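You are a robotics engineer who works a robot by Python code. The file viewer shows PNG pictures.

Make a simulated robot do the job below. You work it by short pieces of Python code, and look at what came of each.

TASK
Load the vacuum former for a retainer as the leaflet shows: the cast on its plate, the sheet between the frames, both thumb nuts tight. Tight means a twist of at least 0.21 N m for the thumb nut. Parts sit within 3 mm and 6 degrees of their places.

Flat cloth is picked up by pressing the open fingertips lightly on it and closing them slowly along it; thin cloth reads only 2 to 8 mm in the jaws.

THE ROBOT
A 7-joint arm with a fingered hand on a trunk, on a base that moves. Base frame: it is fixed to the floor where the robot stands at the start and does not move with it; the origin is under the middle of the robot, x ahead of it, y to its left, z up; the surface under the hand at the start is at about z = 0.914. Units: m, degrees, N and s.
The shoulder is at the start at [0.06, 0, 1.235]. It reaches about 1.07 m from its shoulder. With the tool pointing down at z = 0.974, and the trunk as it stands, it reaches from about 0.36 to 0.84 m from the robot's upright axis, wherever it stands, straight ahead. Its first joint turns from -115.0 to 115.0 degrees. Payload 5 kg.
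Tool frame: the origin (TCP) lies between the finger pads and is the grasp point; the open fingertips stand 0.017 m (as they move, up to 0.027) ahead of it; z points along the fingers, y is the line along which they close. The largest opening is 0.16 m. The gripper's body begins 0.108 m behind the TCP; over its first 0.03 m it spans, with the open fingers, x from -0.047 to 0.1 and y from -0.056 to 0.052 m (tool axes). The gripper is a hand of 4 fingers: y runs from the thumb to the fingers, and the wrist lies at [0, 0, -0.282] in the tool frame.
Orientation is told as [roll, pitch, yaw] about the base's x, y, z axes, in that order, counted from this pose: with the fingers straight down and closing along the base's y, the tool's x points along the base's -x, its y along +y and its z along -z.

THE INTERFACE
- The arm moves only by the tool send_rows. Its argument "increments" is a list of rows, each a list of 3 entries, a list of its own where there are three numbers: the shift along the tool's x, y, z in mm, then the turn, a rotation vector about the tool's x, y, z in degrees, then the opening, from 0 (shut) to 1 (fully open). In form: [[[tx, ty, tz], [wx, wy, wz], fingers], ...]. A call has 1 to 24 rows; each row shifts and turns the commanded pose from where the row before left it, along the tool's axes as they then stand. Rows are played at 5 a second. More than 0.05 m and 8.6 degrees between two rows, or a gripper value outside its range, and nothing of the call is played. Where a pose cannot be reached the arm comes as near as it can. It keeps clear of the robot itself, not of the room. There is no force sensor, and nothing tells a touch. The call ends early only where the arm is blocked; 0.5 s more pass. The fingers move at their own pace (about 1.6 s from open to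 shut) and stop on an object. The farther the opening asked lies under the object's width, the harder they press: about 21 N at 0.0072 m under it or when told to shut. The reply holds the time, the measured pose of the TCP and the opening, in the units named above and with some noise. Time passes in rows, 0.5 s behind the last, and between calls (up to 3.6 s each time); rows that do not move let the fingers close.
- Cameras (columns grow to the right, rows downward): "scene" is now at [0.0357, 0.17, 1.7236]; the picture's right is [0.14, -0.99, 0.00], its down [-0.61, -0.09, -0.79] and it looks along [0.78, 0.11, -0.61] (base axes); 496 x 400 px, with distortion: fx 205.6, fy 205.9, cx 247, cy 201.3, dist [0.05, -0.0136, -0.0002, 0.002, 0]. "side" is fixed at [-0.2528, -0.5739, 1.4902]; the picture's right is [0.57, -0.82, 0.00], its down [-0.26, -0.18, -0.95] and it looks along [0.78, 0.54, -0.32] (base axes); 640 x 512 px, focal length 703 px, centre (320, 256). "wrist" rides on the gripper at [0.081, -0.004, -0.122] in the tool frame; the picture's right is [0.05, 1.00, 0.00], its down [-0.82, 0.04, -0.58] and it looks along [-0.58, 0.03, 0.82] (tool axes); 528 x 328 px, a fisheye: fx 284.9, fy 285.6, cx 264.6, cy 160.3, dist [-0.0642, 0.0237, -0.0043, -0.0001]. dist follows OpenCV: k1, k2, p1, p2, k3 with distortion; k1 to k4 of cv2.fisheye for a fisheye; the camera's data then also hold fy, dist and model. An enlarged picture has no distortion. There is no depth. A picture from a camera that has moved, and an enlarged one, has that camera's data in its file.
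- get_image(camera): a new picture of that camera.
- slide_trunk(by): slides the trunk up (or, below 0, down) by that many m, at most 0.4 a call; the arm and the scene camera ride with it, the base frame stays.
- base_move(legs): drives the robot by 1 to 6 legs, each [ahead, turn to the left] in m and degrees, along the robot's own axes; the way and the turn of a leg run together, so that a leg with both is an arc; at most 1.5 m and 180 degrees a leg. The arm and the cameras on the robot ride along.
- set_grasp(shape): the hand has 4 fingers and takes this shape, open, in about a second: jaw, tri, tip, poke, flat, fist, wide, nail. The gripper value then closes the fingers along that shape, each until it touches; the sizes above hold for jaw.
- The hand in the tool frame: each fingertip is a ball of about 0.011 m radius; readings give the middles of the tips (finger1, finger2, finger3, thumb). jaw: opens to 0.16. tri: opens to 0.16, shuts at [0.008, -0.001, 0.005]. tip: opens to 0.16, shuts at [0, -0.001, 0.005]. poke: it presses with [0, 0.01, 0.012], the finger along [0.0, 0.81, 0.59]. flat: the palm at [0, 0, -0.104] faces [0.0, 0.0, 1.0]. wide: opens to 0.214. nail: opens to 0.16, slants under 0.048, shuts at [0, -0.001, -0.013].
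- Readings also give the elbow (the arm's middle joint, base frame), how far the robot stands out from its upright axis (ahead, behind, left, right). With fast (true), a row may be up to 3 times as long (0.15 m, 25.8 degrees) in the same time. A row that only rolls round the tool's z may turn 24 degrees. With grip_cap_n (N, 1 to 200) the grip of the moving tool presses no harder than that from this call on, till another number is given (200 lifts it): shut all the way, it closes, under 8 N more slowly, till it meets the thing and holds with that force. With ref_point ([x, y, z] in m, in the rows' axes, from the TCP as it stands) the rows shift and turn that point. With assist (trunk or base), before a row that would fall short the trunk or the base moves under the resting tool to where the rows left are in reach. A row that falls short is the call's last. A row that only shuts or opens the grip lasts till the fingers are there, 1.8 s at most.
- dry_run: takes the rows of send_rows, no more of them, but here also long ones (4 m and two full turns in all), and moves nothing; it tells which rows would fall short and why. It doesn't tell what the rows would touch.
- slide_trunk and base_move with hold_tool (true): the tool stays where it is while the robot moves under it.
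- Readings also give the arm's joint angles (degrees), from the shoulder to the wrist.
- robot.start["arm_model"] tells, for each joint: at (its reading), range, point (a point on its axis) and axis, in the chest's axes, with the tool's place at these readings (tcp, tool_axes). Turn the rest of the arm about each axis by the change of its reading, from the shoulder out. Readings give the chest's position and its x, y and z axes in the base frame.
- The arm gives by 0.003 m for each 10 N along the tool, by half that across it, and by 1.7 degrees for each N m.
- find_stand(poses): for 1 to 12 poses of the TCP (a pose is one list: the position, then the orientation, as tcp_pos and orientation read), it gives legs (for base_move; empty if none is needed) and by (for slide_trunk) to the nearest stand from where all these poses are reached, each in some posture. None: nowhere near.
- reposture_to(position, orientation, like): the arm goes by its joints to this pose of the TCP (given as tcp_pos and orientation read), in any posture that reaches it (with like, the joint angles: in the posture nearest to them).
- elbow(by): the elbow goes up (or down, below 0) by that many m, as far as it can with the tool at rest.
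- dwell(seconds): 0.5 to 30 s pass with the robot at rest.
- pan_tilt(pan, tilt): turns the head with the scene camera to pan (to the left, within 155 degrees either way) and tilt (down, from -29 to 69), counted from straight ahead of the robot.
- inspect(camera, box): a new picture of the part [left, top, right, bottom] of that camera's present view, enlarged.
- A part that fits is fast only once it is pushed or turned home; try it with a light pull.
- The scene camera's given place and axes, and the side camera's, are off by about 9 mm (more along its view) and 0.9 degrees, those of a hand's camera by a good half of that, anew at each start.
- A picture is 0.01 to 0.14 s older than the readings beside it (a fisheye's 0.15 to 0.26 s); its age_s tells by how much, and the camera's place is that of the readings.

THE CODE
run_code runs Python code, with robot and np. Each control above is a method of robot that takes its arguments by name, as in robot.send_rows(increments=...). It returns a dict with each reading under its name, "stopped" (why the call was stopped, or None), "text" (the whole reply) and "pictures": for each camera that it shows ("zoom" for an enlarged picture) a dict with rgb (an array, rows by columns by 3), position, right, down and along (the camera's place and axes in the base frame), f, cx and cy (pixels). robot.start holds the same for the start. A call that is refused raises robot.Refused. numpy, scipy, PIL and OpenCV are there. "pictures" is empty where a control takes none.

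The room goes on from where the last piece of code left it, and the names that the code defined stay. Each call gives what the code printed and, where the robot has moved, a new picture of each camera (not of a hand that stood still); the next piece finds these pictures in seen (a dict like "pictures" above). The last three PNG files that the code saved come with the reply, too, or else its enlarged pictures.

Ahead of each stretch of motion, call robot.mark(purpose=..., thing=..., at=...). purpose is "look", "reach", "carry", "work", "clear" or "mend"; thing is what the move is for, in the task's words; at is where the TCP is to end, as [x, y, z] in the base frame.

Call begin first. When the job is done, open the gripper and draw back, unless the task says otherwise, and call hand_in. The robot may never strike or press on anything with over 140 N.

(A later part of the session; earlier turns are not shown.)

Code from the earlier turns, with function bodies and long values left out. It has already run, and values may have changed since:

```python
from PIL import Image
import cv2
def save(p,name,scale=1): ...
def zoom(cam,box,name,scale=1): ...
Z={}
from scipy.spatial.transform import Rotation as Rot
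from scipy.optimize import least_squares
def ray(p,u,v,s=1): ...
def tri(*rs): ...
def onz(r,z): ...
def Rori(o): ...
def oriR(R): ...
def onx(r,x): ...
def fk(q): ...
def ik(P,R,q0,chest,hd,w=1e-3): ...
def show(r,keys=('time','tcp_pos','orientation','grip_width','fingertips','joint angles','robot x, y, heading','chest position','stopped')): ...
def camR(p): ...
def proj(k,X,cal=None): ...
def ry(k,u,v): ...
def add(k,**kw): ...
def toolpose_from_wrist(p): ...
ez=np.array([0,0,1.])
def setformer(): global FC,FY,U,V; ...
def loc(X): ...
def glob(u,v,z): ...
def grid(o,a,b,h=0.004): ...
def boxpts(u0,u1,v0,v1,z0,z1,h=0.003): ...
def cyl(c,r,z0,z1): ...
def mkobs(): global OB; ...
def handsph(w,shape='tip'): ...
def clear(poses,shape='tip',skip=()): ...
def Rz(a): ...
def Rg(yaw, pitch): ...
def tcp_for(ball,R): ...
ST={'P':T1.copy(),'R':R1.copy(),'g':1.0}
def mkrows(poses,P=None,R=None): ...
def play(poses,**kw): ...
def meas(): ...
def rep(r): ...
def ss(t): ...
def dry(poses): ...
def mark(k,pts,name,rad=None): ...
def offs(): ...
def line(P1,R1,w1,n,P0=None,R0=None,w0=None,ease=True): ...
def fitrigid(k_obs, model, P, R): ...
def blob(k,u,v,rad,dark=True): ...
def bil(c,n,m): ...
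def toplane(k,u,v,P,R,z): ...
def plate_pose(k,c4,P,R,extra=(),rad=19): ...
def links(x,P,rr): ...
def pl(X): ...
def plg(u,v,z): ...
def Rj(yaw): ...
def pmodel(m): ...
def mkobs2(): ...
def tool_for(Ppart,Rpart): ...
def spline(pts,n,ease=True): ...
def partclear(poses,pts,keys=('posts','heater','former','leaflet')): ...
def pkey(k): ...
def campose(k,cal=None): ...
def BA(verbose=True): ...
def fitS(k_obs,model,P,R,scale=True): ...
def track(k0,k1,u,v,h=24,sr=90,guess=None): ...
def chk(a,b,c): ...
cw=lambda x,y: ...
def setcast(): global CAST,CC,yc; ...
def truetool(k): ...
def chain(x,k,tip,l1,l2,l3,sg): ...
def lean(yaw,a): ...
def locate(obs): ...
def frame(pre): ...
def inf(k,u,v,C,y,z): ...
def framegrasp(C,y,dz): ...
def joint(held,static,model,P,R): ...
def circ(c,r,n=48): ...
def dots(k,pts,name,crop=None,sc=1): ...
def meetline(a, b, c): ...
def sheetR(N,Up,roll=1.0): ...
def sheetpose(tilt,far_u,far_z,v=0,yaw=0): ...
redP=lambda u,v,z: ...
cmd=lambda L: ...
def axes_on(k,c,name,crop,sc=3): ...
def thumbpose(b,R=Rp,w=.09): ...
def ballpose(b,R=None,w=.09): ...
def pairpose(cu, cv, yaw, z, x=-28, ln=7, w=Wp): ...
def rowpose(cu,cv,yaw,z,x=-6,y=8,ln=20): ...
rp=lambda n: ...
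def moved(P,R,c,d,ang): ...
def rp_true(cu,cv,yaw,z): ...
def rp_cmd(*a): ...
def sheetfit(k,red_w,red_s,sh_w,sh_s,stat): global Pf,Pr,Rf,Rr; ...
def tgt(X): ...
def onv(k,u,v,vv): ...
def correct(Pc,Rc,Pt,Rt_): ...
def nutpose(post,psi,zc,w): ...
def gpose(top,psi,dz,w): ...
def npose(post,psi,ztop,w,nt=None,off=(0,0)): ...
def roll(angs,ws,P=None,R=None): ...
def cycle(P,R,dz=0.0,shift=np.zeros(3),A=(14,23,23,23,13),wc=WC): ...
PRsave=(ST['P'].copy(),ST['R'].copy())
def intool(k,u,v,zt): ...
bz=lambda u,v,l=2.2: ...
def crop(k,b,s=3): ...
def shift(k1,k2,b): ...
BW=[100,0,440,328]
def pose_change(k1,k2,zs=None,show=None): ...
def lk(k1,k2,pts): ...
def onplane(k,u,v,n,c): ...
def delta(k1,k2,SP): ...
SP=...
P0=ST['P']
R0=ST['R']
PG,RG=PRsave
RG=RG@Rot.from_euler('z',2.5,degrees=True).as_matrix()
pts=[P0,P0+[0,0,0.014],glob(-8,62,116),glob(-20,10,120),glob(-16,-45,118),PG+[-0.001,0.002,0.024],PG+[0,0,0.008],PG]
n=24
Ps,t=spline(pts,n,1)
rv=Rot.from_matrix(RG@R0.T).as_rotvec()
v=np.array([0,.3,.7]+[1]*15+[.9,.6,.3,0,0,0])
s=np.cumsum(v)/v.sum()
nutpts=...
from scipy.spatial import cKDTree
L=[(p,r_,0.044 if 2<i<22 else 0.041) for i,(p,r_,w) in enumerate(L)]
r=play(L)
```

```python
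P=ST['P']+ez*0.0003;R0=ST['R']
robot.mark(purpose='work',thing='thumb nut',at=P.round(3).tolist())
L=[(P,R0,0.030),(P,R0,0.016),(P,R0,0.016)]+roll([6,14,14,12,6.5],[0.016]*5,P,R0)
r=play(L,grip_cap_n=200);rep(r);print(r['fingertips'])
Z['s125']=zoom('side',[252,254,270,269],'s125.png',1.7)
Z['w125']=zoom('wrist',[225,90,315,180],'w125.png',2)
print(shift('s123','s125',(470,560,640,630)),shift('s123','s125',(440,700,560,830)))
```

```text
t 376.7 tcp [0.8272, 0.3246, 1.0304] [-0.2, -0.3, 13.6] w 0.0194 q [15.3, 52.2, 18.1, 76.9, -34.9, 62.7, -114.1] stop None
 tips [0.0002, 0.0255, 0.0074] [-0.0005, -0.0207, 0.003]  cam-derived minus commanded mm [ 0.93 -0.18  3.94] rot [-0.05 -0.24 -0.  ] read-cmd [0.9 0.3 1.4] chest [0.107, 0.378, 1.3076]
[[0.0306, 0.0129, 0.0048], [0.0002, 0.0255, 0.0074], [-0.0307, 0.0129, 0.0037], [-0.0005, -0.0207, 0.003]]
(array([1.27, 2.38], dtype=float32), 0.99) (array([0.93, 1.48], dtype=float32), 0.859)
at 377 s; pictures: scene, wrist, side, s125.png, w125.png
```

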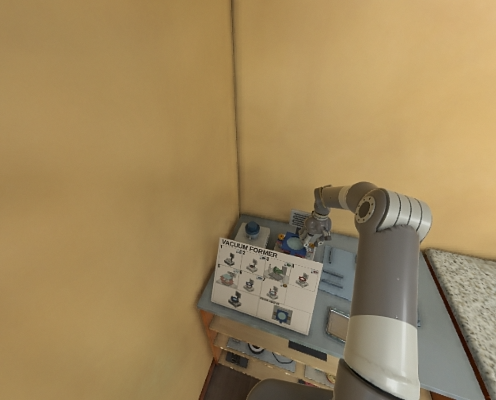

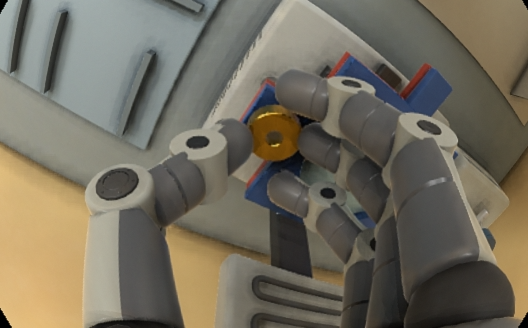

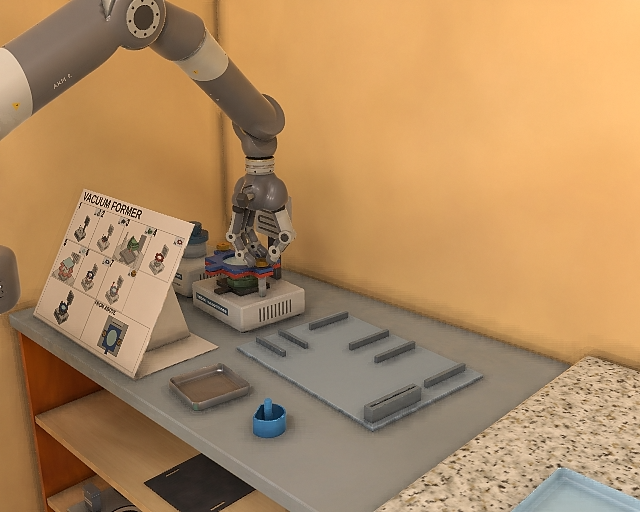

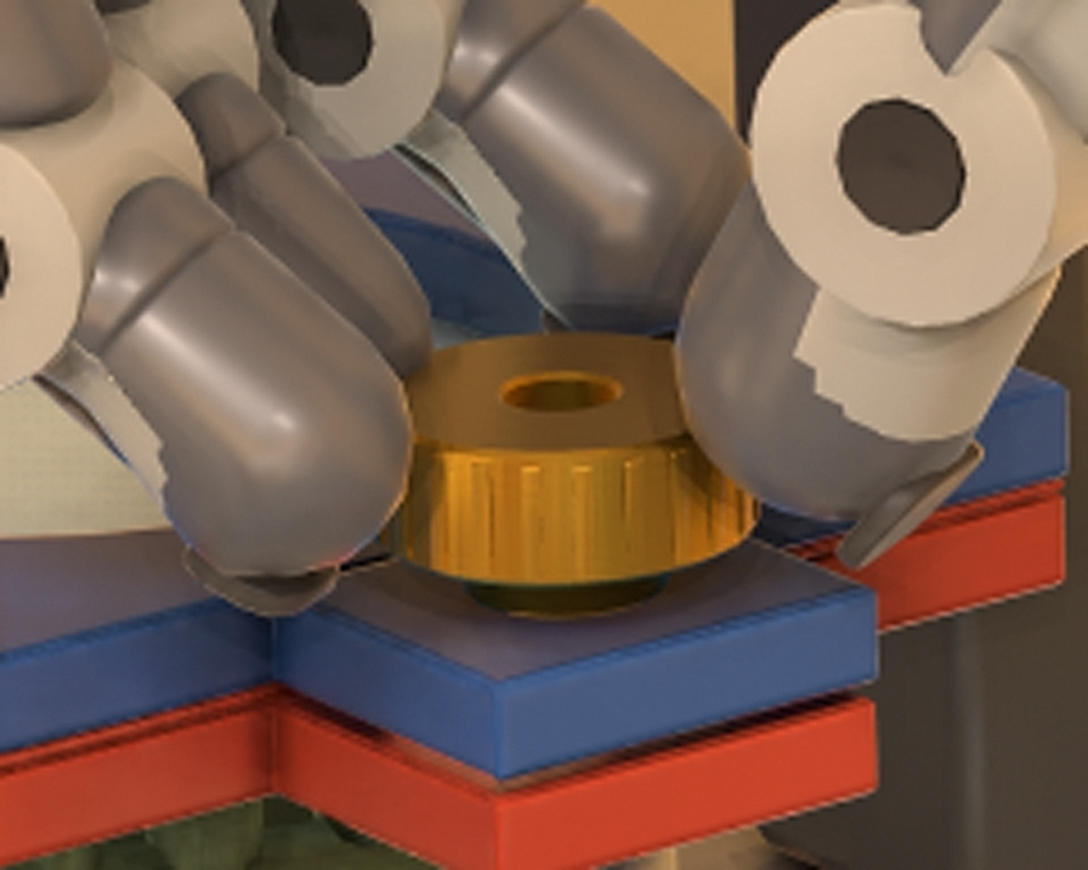

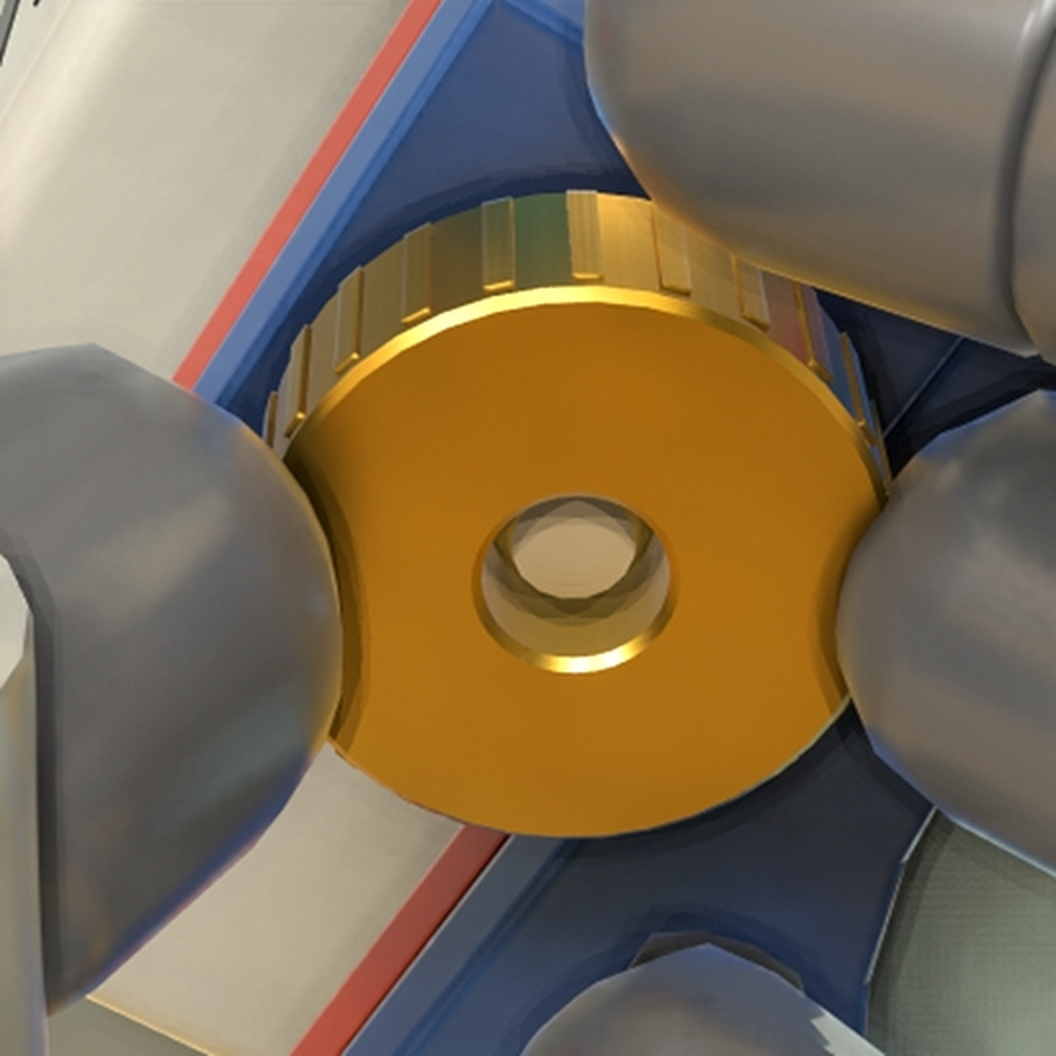

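```python
P=ST['P']-ez*0.0006;R0=ST['R']
L=[(ST['P'],R0,0.034),(P,R0,0.034),(P,R0,0.016),(P,R0,0.016)]+roll([3,8,10,10,6.5],[0.016]*5,P,R0)
robot.mark(purpose='work',thing='thumb nut',at=P.round(3).tolist())
r=play(L);rep(r);print(r['fingertips'])
Z['s126']=zoom('side',[252,254,270,269],'s126.png',1.7)
Z['w126']=zoom('wrist',[225,90,315,180],'w126.png',2)
b=(360,400,660,630)
Image.fromarray(np.vstack([crop(k,b,2) for k in ('s123','s125','s126')])).save('m.png')
```

```text
t 380.8 tcp [0.8288, 0.3235, 1.0326] [-0.1, -0.6, -23.9] w 0.0194 q [10.7, 51.2, 10.6, 76.8, -27.5, 61.4, -80.5] stop None
 tips [-0.0001, 0.0251, 0.0061] [0.0006, -0.0212, 0.0034]  cam-derived minus commanded mm [ 3.56 -1.36  4.66] rot [-0.29 -0.42  0.09] read-cmd [ 2.5 -0.8  4.2] chest [0.1073, 0.3781, 1.3076]
[[0.0296, 0.0161, 0.005], [-0.0001, 0.0251, 0.0061], [-0.03, 0.0181, 0.0061], [0.0006, -0.0212, 0.0034]]
at 381 s; pictures: scene, wrist, side, s126.png, w126.png, m.png
```

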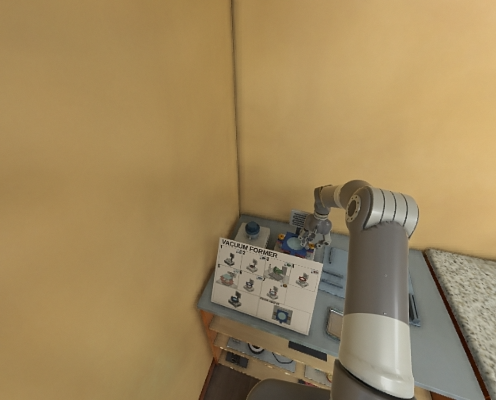

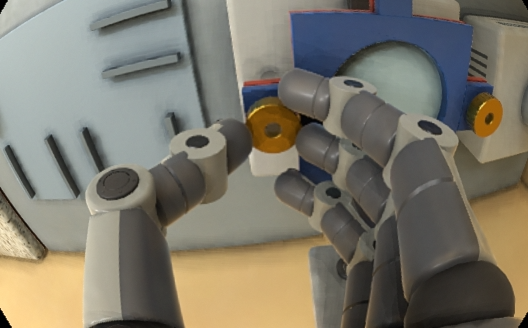

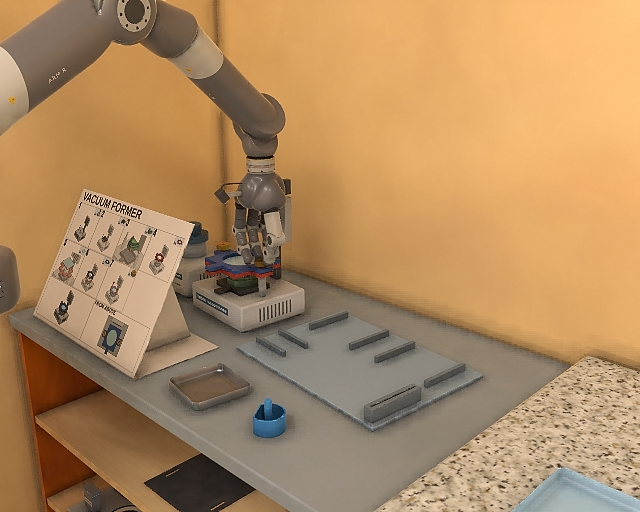

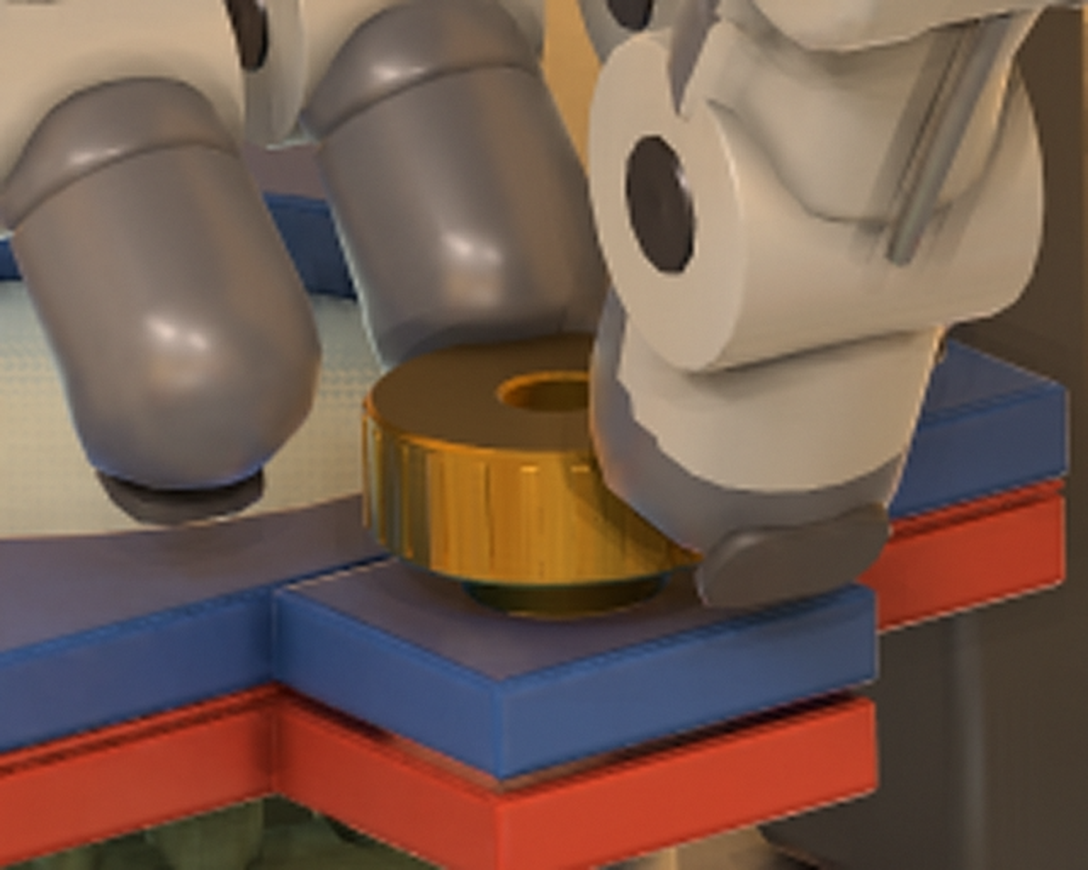

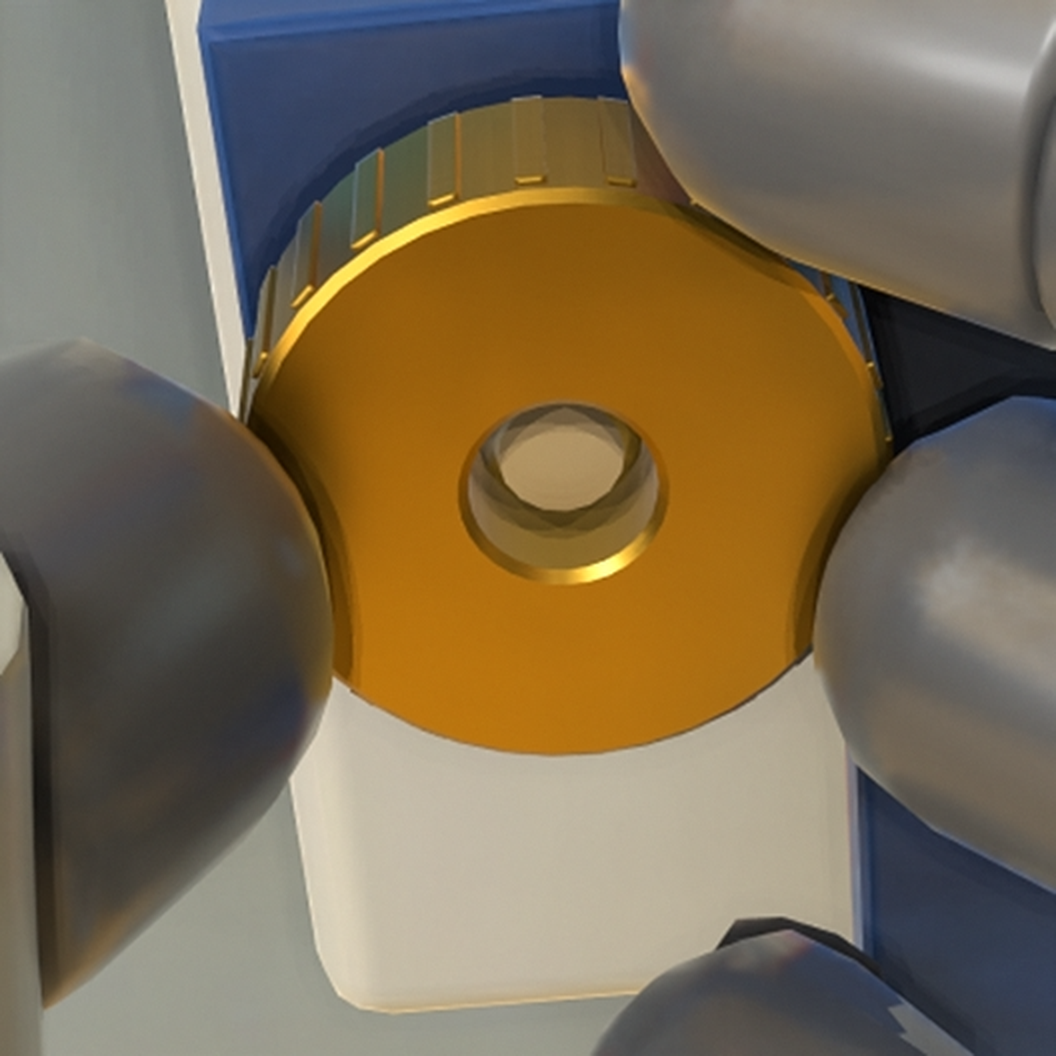

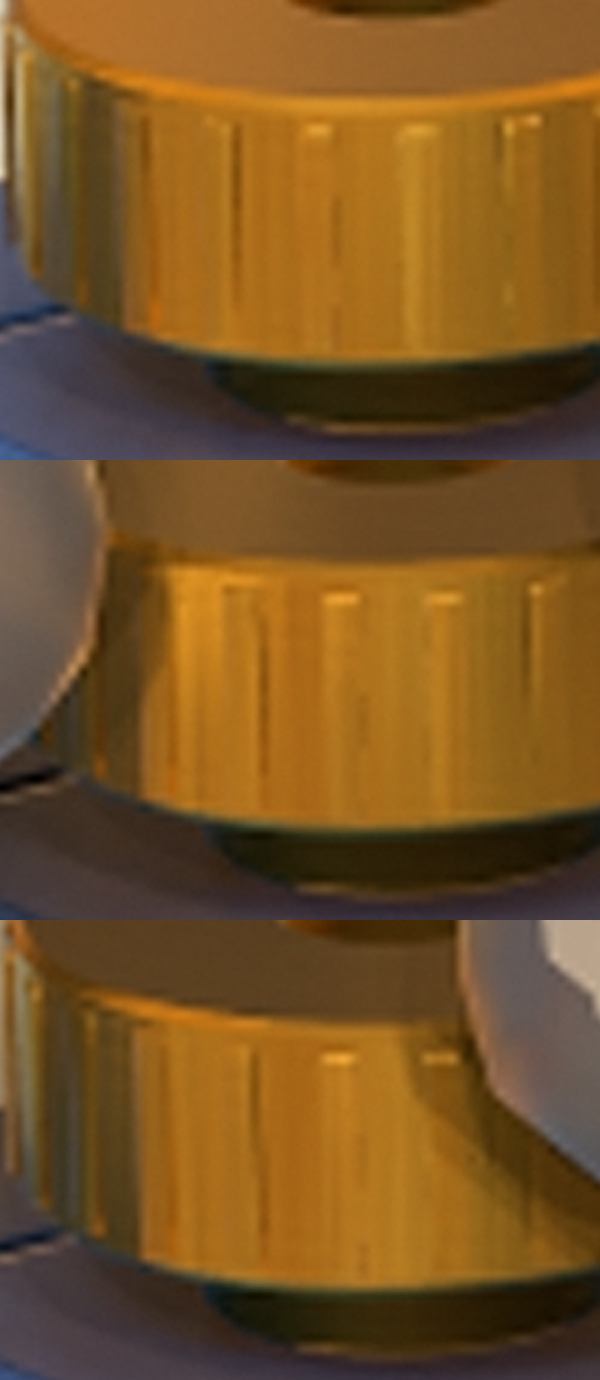

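```python
r=robot.dwell(seconds=0.5);rep(r)
Z['w127']=zoom('wrist',BW,'w127.png',2)
Z['w127z']=zoom('wrist',[225,90,315,180],'w127z.png',2)
robot.mark(purpose='clear',thing='thumb nut',at=ST['P'].round(3).tolist())
r=play([(ST['P'],ST['R'],0.040)]);rep(r)
Z['w128']=zoom('wrist',BW,'w128.png',2)
```

```text
t 381.3 tcp [0.8285, 0.3235, 1.0325] [-0.2, -0.6, -24.0] w 0.0197 q [10.7, 51.2, 10.6, 76.9, -27.5, 61.4, -80.4] stop None
 tips [-0.0001, 0.0251, 0.0061] [0.0006, -0.0212, 0.0034]  cam-derived minus commanded mm [ 3.42 -1.35  4.56] rot [-0.29 -0.42  0.02] read-cmd [ 2.2 -0.8  4.1] chest [0.1072, 0.378, 1.3076]
t 382.6 tcp [0.8268, 0.3252, 1.029] [0.0, -0.3, -24.0] w 0.0406 q [10.7, 51.4, 10.7, 77.1, -27.3, 61.2, -80.3] stop None
 tips [-0.0002, 0.0311, 0.0076] [0.0003, -0.0344, 0.0035]  cam-derived minus commanded mm [0.45 1.42 1.62] rot [-0.05 -0.19  0.07] read-cmd [0.5 0.9 0.6] chest [0.1073, 0.3783, 1.3076]
at 383 s; pictures: scene, wrist, side, w127.png, w127z.png, w128.png
```

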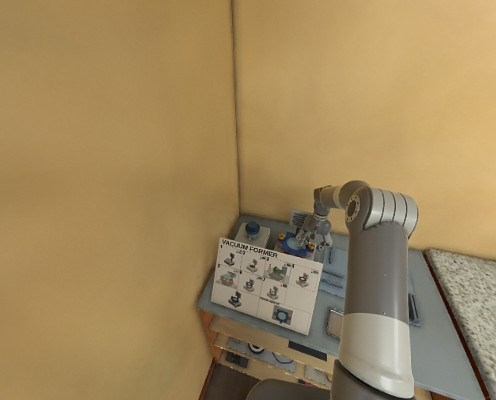

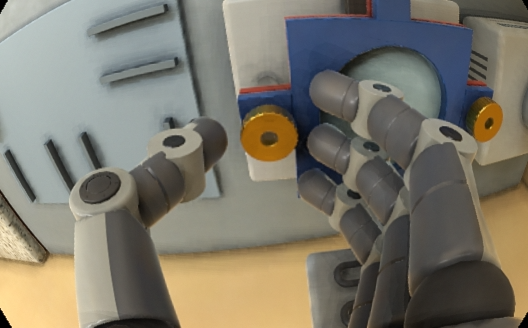

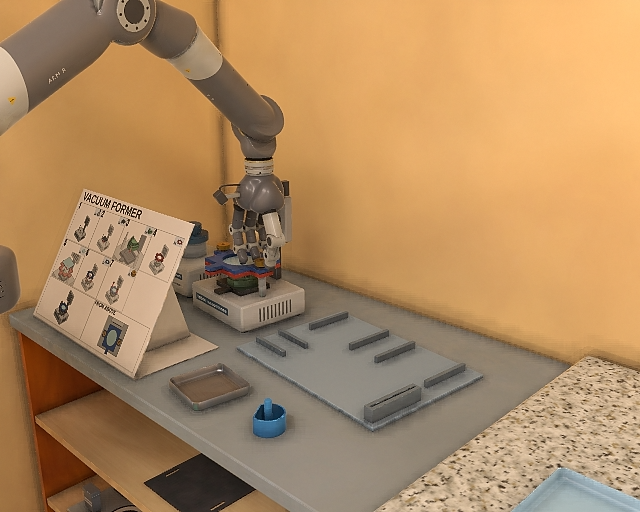

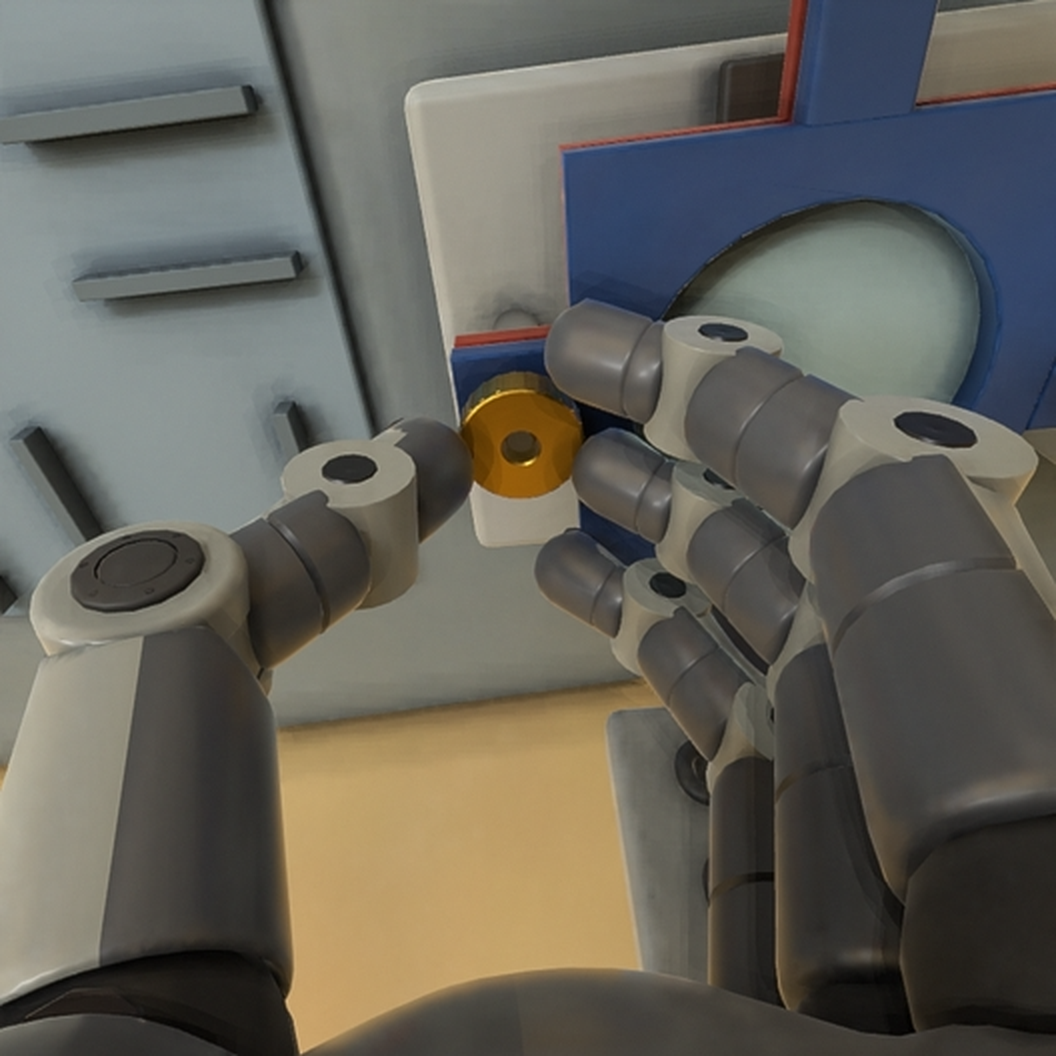

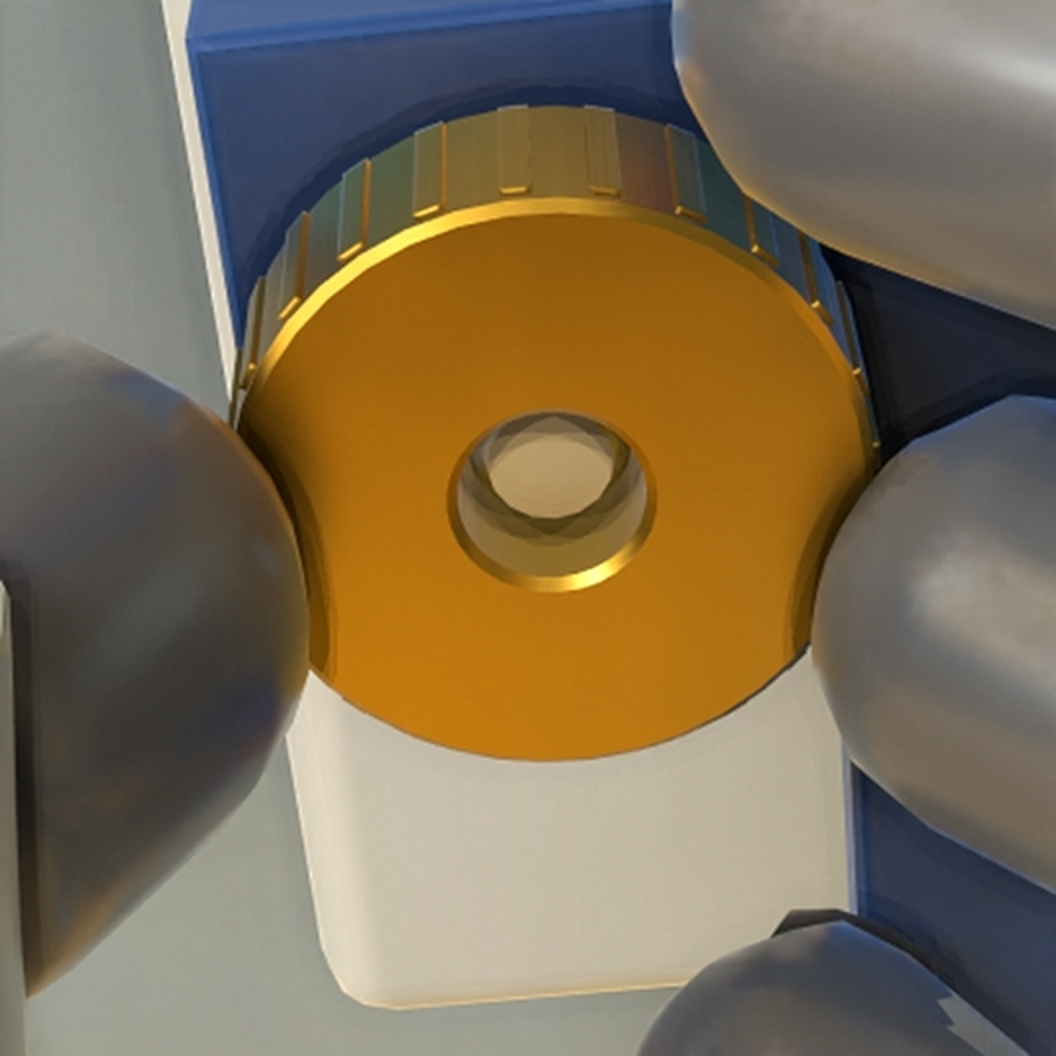

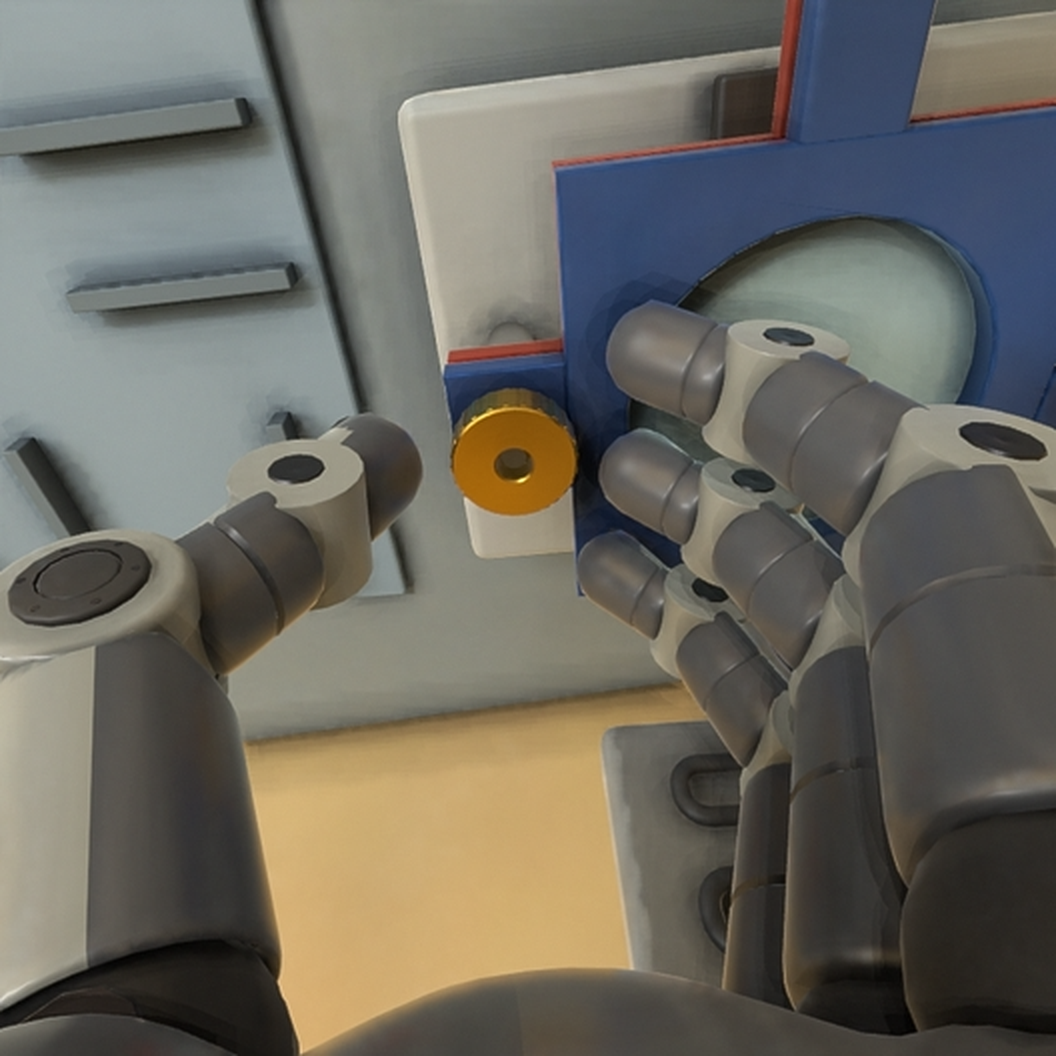

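```python
SP=[(562,148,48),(794,121,55),(917,105,55),(412,88,0),(250,88,-45),(297,255,-45),(75,282,-45),(25,430,-45),(290,403,-45),(454,340,48),(484,545,0),(612,712,None),(722,60,8),(690,745,None)]
print(lk('w127','w128',[s[:2] for s in SP]).round(1))
def lk(k1,k2,pts,g=(-6,13)):
    a=cv2.cvtColor(Z[k1]['rgb'],cv2.COLOR_RGB2GRAY);b=cv2.cvtColor(Z[k2]['rgb'],cv2.COLOR_RGB2GRAY)
    p=(np.array(pts,np.float32)/2).reshape(-1,1,2);q=p+np.array(g,np.float32)/2
    q,st,er=cv2.calcOpticalFlowPyrLK(a,b,p,q,winSize=(13,13),maxLevel=0,criteria=(3,80,0.001),flags=cv2.OPTFLOW_USE_INITIAL_FLOW)
    return (q-p)[:,0]*2
print(lk('w127','w128',[s[:2] for s in SP]).round(1))
delta('w127','w128',SP)
```

```text
[[-6.4 17.9]
 [-6.1 16.4]
 [-6.4 17.1]
 [-6.7 13.1]
 [-5.7 13.5]
 [-5.4 11.8]
 [-2.  10.5]
 [-5.1 11.4]
 [-4.6 11.3]
 [-5.4 15.4]
 [-3.7 13.1]
 [ 2.7 13.6]
 [-6.3 16.1]
 [10.5  9.4]]
[[-6.4 17.9]
 [-6.1 16.3]
 [-6.4 17.1]
 [-6.5 12.9]
 [-5.6 13.5]
 [-5.4 11.8]
 [-2.4 10.5]
 [-5.1 11.3]
 [-4.6 11.3]
 [-5.3 15.4]
 [-3.6 13.1]
 [ 2.1 14.5]
 [-6.3 15.9]
 [24.4  4.8]]
dP mm [-2.5   1.89 -2.55] drot deg [ 0.426  0.033 -0.148] res 2.17
at 383 s; pictures: none, as the robot has not moved
```

```python
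print(intool('w128',515,465,4.2),intool('w124',492,541,3.5))
cN=glob(0,-73.9,79)
def about(P,R,c,rv,d=np.zeros(3)):
    Q=Rot.from_rotvec(rv,degrees=True).as_matrix();return c+d+Q@(P-c),Q@R
P0,R0=ST['P'],ST['R']
cC=cN-np.array([0.0005,0.001,0.001])   # nut axis in commanded coordinates
P1,R1=about(P0,R0,cC,[0,0,14])
P1,R1=about(P1,R1,cC,-4.5*R1[:,0],-ez*0.0022)
print(loc(P1),oriR(R1),R1.T@(cC-P1)*1000)
for nm,x in [('mid',(0,25,6.5)),('th',(0,-21.5,3.5)),('f1',(30,14,4.5)),('f1open',(30,31,6.5))]: print(nm,loc(P1+R1@np.array(x)/1000+[0,0,.001]),'now',loc(P0+R0@np.array(x)/1000+[0,0,.001]))
Lg=line(P1,R1,0.038,4)
Lt=[];P,R=P1,R1
for a in (2,3,3,2,1,0.7,0.7):
    P,R=about(P,R,cC,[0,0,-a]);Lt.append((P,R,0.016))
dry(Lg+Lt);print(clear(Lg+Lt,'jaw',skip=('sheet','nuts')))
```

```text
[1.2845 1.1298 4.2   ] [-1.0531  1.3022  3.5   ]
[  1.5608 -77.2713  81.6979] [ 4.2695 -0.0479 -9.9999] [1.5756 2.1435 3.8669]
mid [ -0.7026 -51.9578  78.0771] now [  4.8911 -52.4971  78.4695]
th [  3.4544 -98.3663  77.6069] now [ -2.2892 -98.4268  81.6565]
f1 [-29.5921 -65.7081  79.2276] now [-26.4479 -58.725   80.4887]
f1open [-31.1171 -48.6745  78.4988] now [-23.8227 -41.9372  78.4203]
max step 0.8367018584896294 5.055003945596877 11
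every row is in reach
fingertips at the last pose, as now bent (base frame): [[0.81, 0.364, 1.023], [0.838, 0.354, 1.022], [0.866, 0.342, 1.023], [0.814, 0.294, 1.02]]
{'leaflet': (np.float64(80.6), 9, (86, -4, -128)), 'heater': (np.float64(19.6), 0, (-30, 56, -56)), 'posts': (np.float64(-0.1), 5, (0, 18, 6)), 'former': (np.float64(64.1), 3, (0, -31, 4)), 'red': (np.float64(0.7), 5, (30, 18, 6))}
at 383 s; pictures: scene, wrist, side
```

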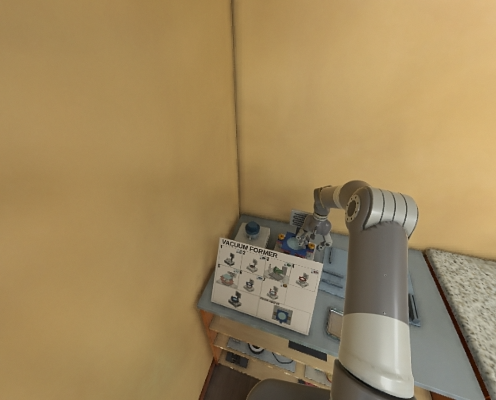

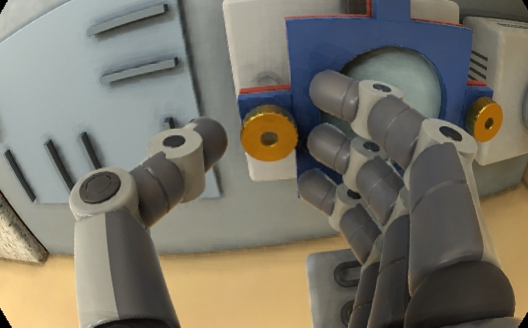

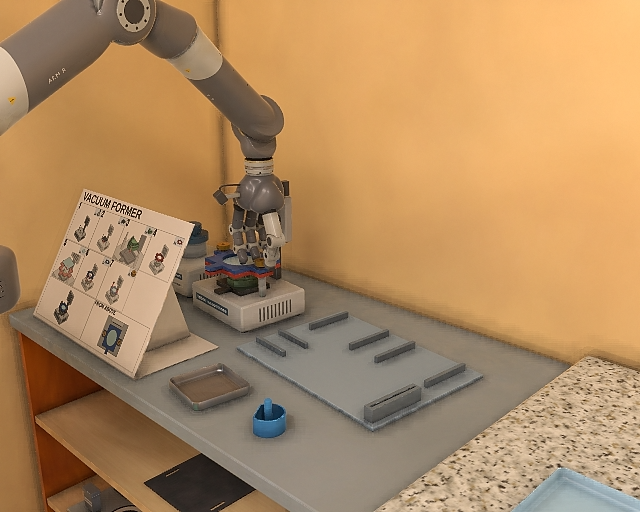

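```python
P1=P1+R1[:,0]*0.0016
Lg=line(P1,R1,0.038,4)+[(P1,R1,0.016),(P1,R1,0.016),(P1,R1,0.016)]
Lt=[];P,R=P1,R1
for a in (1.5,3,3,2,1,0.7,0.7):
    P,R=about(P,R,cC,[0,0,-a]);Lt.append((P,R,0.016))
robot.mark(purpose='work',thing='thumb nut',at=P1.round(3).tolist())
r=play(Lg);rep(r);print(r['fingertips'])
Z['w129']=zoom('wrist',BW,'w129.png',2);Z['w129z']=zoom('wrist',[225,90,315,180],'w129z.png',2);Z['s129']=zoom('side',[252,254,270,269],'s129.png',1.7)
r=play(Lt);rep(r);print(r['fingertips'])
Z['w130']=zoom('wrist',BW,'w130.png',2);Z['w130z']=zoom('wrist',[225,90,315,180],'w130z.png',2);Z['s130']=zoom('side',[252,254,270,269],'s130.png',1.7)
print(Z['w130']['age_s'])
for k in ('w129z','w130z','s130'): Image.open(k+'.png').save(k+'b.png')
```

```text
t 385.2 tcp [0.8263, 0.3235, 1.0248] [4.3, -0.2, -9.9] w 0.0221 q [16.3, 52.2, 16.4, 77.4, -27.2, 60.4, -96.0] stop None
 tips [-0.0006, 0.0254, 0.0071] [-0.0008, -0.0219, 0.0027]  cam-derived minus commanded mm [ 2.02 -0.56  0.34] rot [-0.08 -0.04 -0.03] read-cmd [ 1.1 -0.8 -1.2] chest [0.1073, 0.3779, 1.3076]
[[0.0304, 0.0095, 0.0029], [-0.0006, 0.0254, 0.0071], [-0.0306, 0.0122, 0.0027], [-0.0008, -0.0219, 0.0027]]
t 386.8 tcp [0.8266, 0.3235, 1.0264] [4.3, -0.3, -21.4] w 0.0204 q [14.9, 50.9, 14.0, 79.1, -24.4, 58.0, -85.0] stop None
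 tips [0.0006, 0.0256, 0.0067] [-0.0008, -0.0216, 0.004]  cam-derived minus commanded mm [ 1.33 -0.96  1.68] rot [-0.16 -0.25  0.62] read-cmd [ 1.9 -1.   0.4] chest [0.1075, 0.3779, 1.3076]
[[0.0292, 0.0118, 0.0046], [0.0006, 0.0256, 0.0067], [-0.0302, 0.014, 0.0043], [-0.0008, -0.0216, 0.004]]
0.216
at 387 s; pictures: scene, wrist, side, w129zb.png, w130zb.png, s130b.png
```

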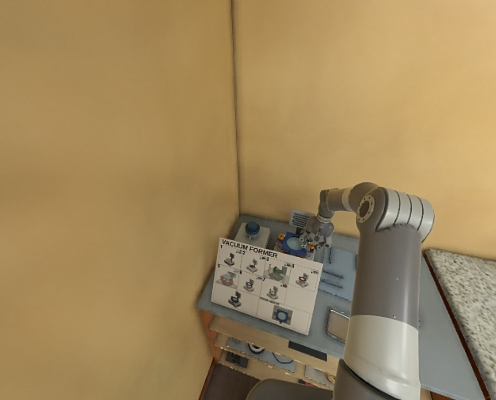

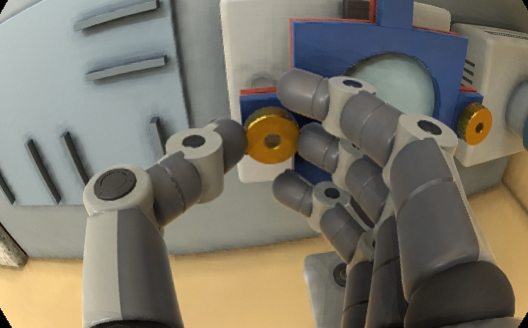

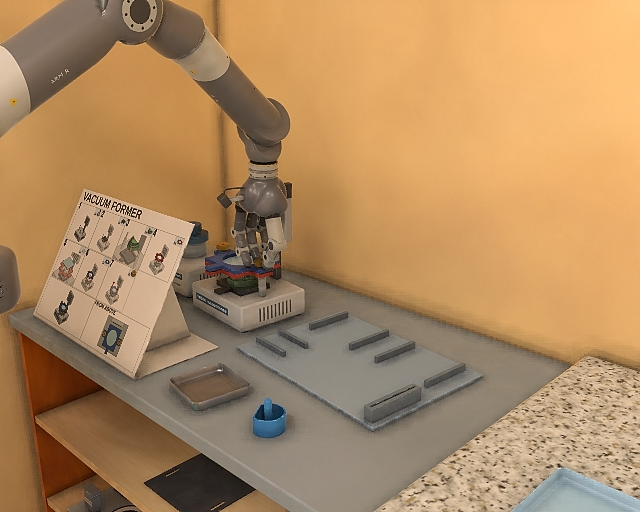

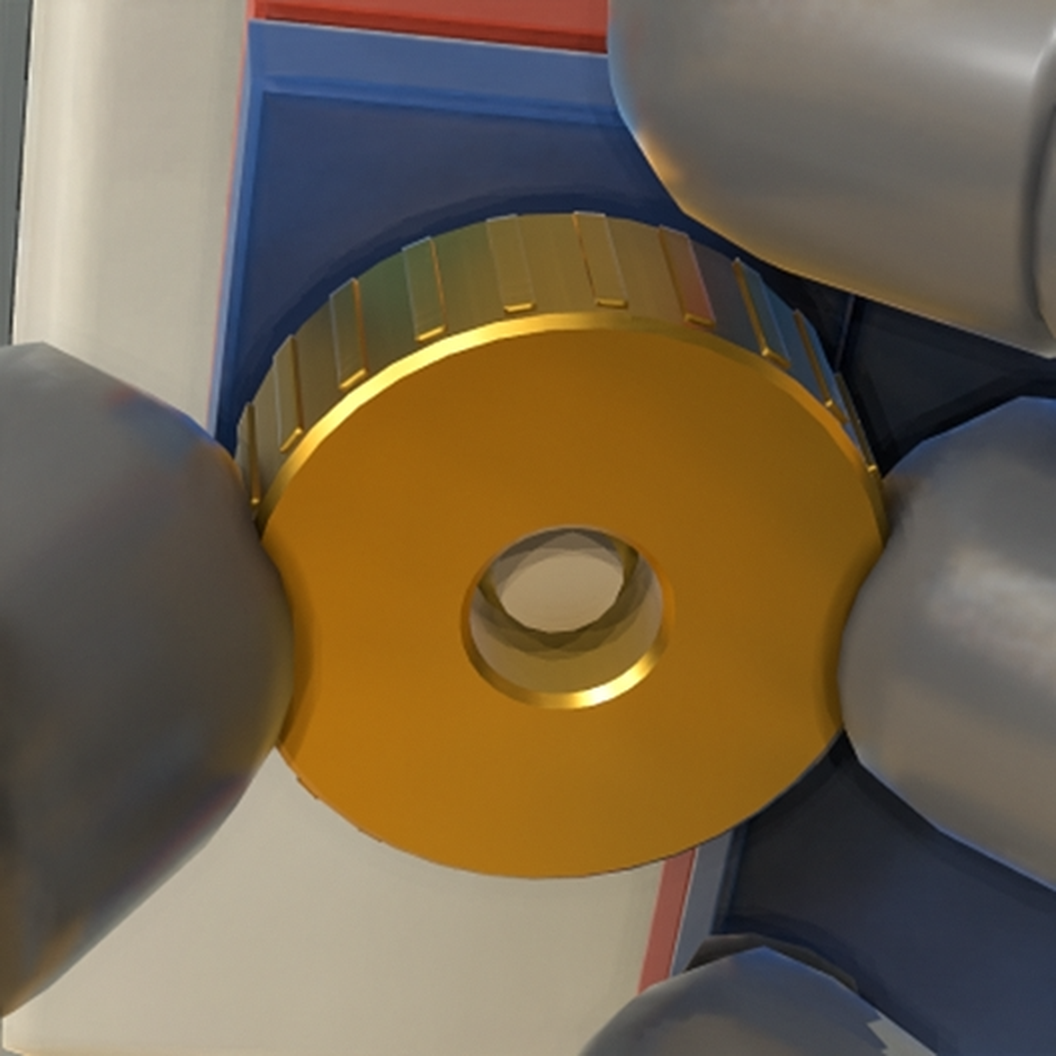

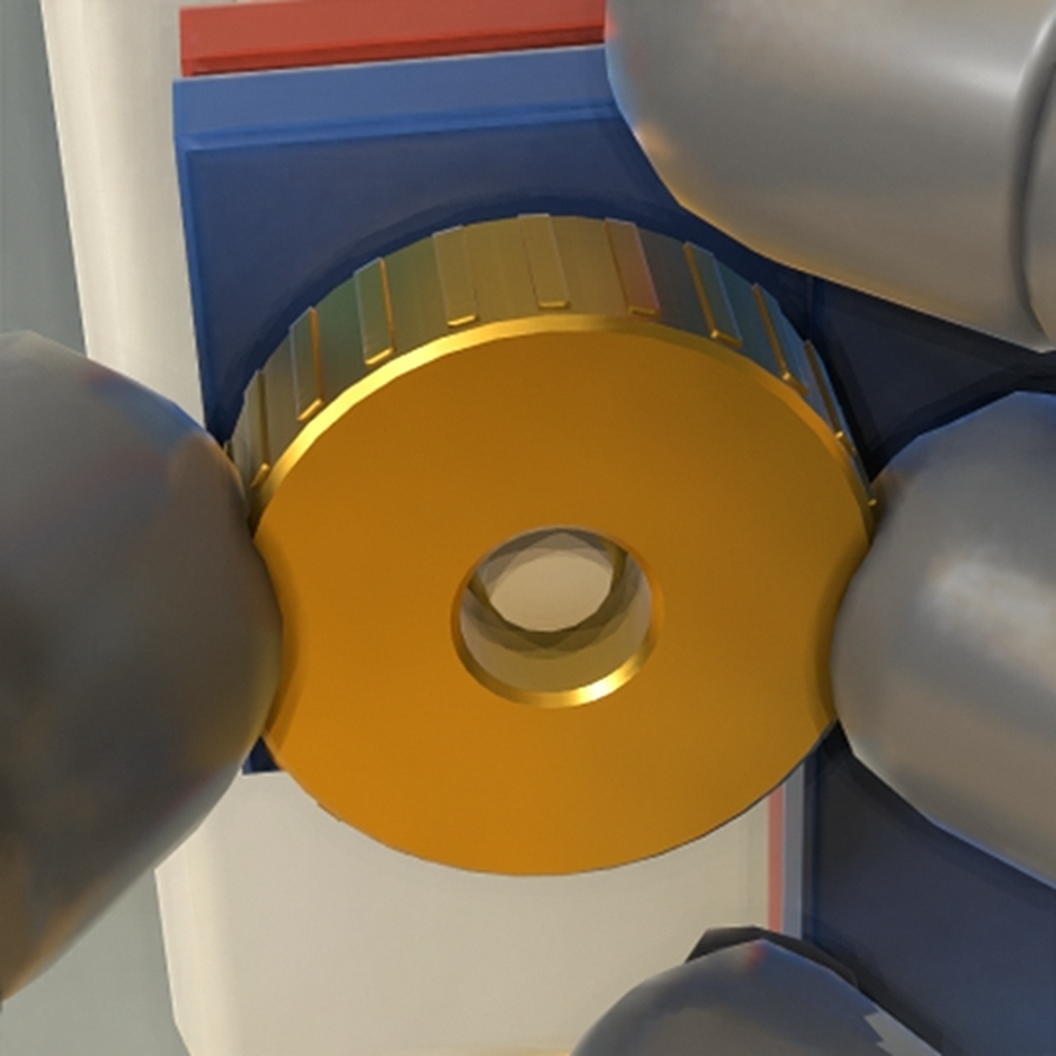

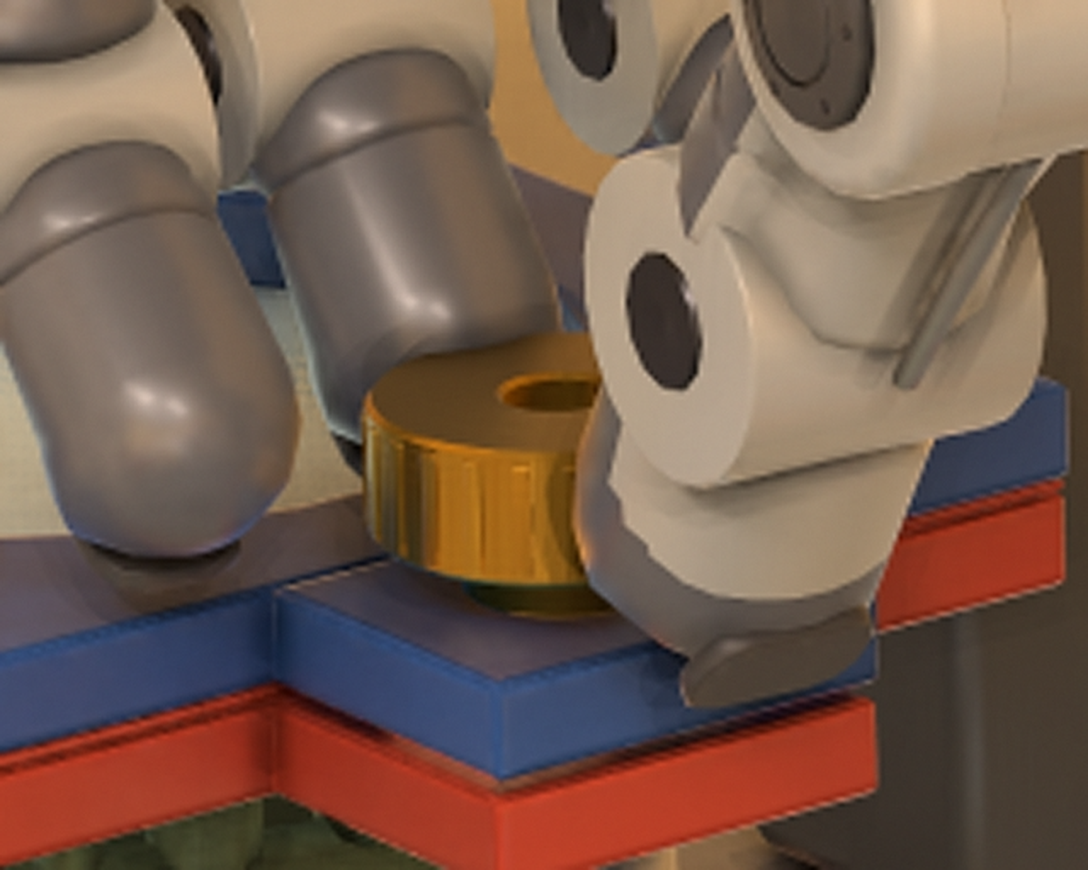

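```python
b=(360,400,660,630)
Image.fromarray(np.vstack([crop(k,b,2) for k in ('s126','s129','s130')])).save('m.png')
Image.open('s129.png').save('s129b.png')
```

```text
at 387 s; pictures: m.png, s129b.png
```

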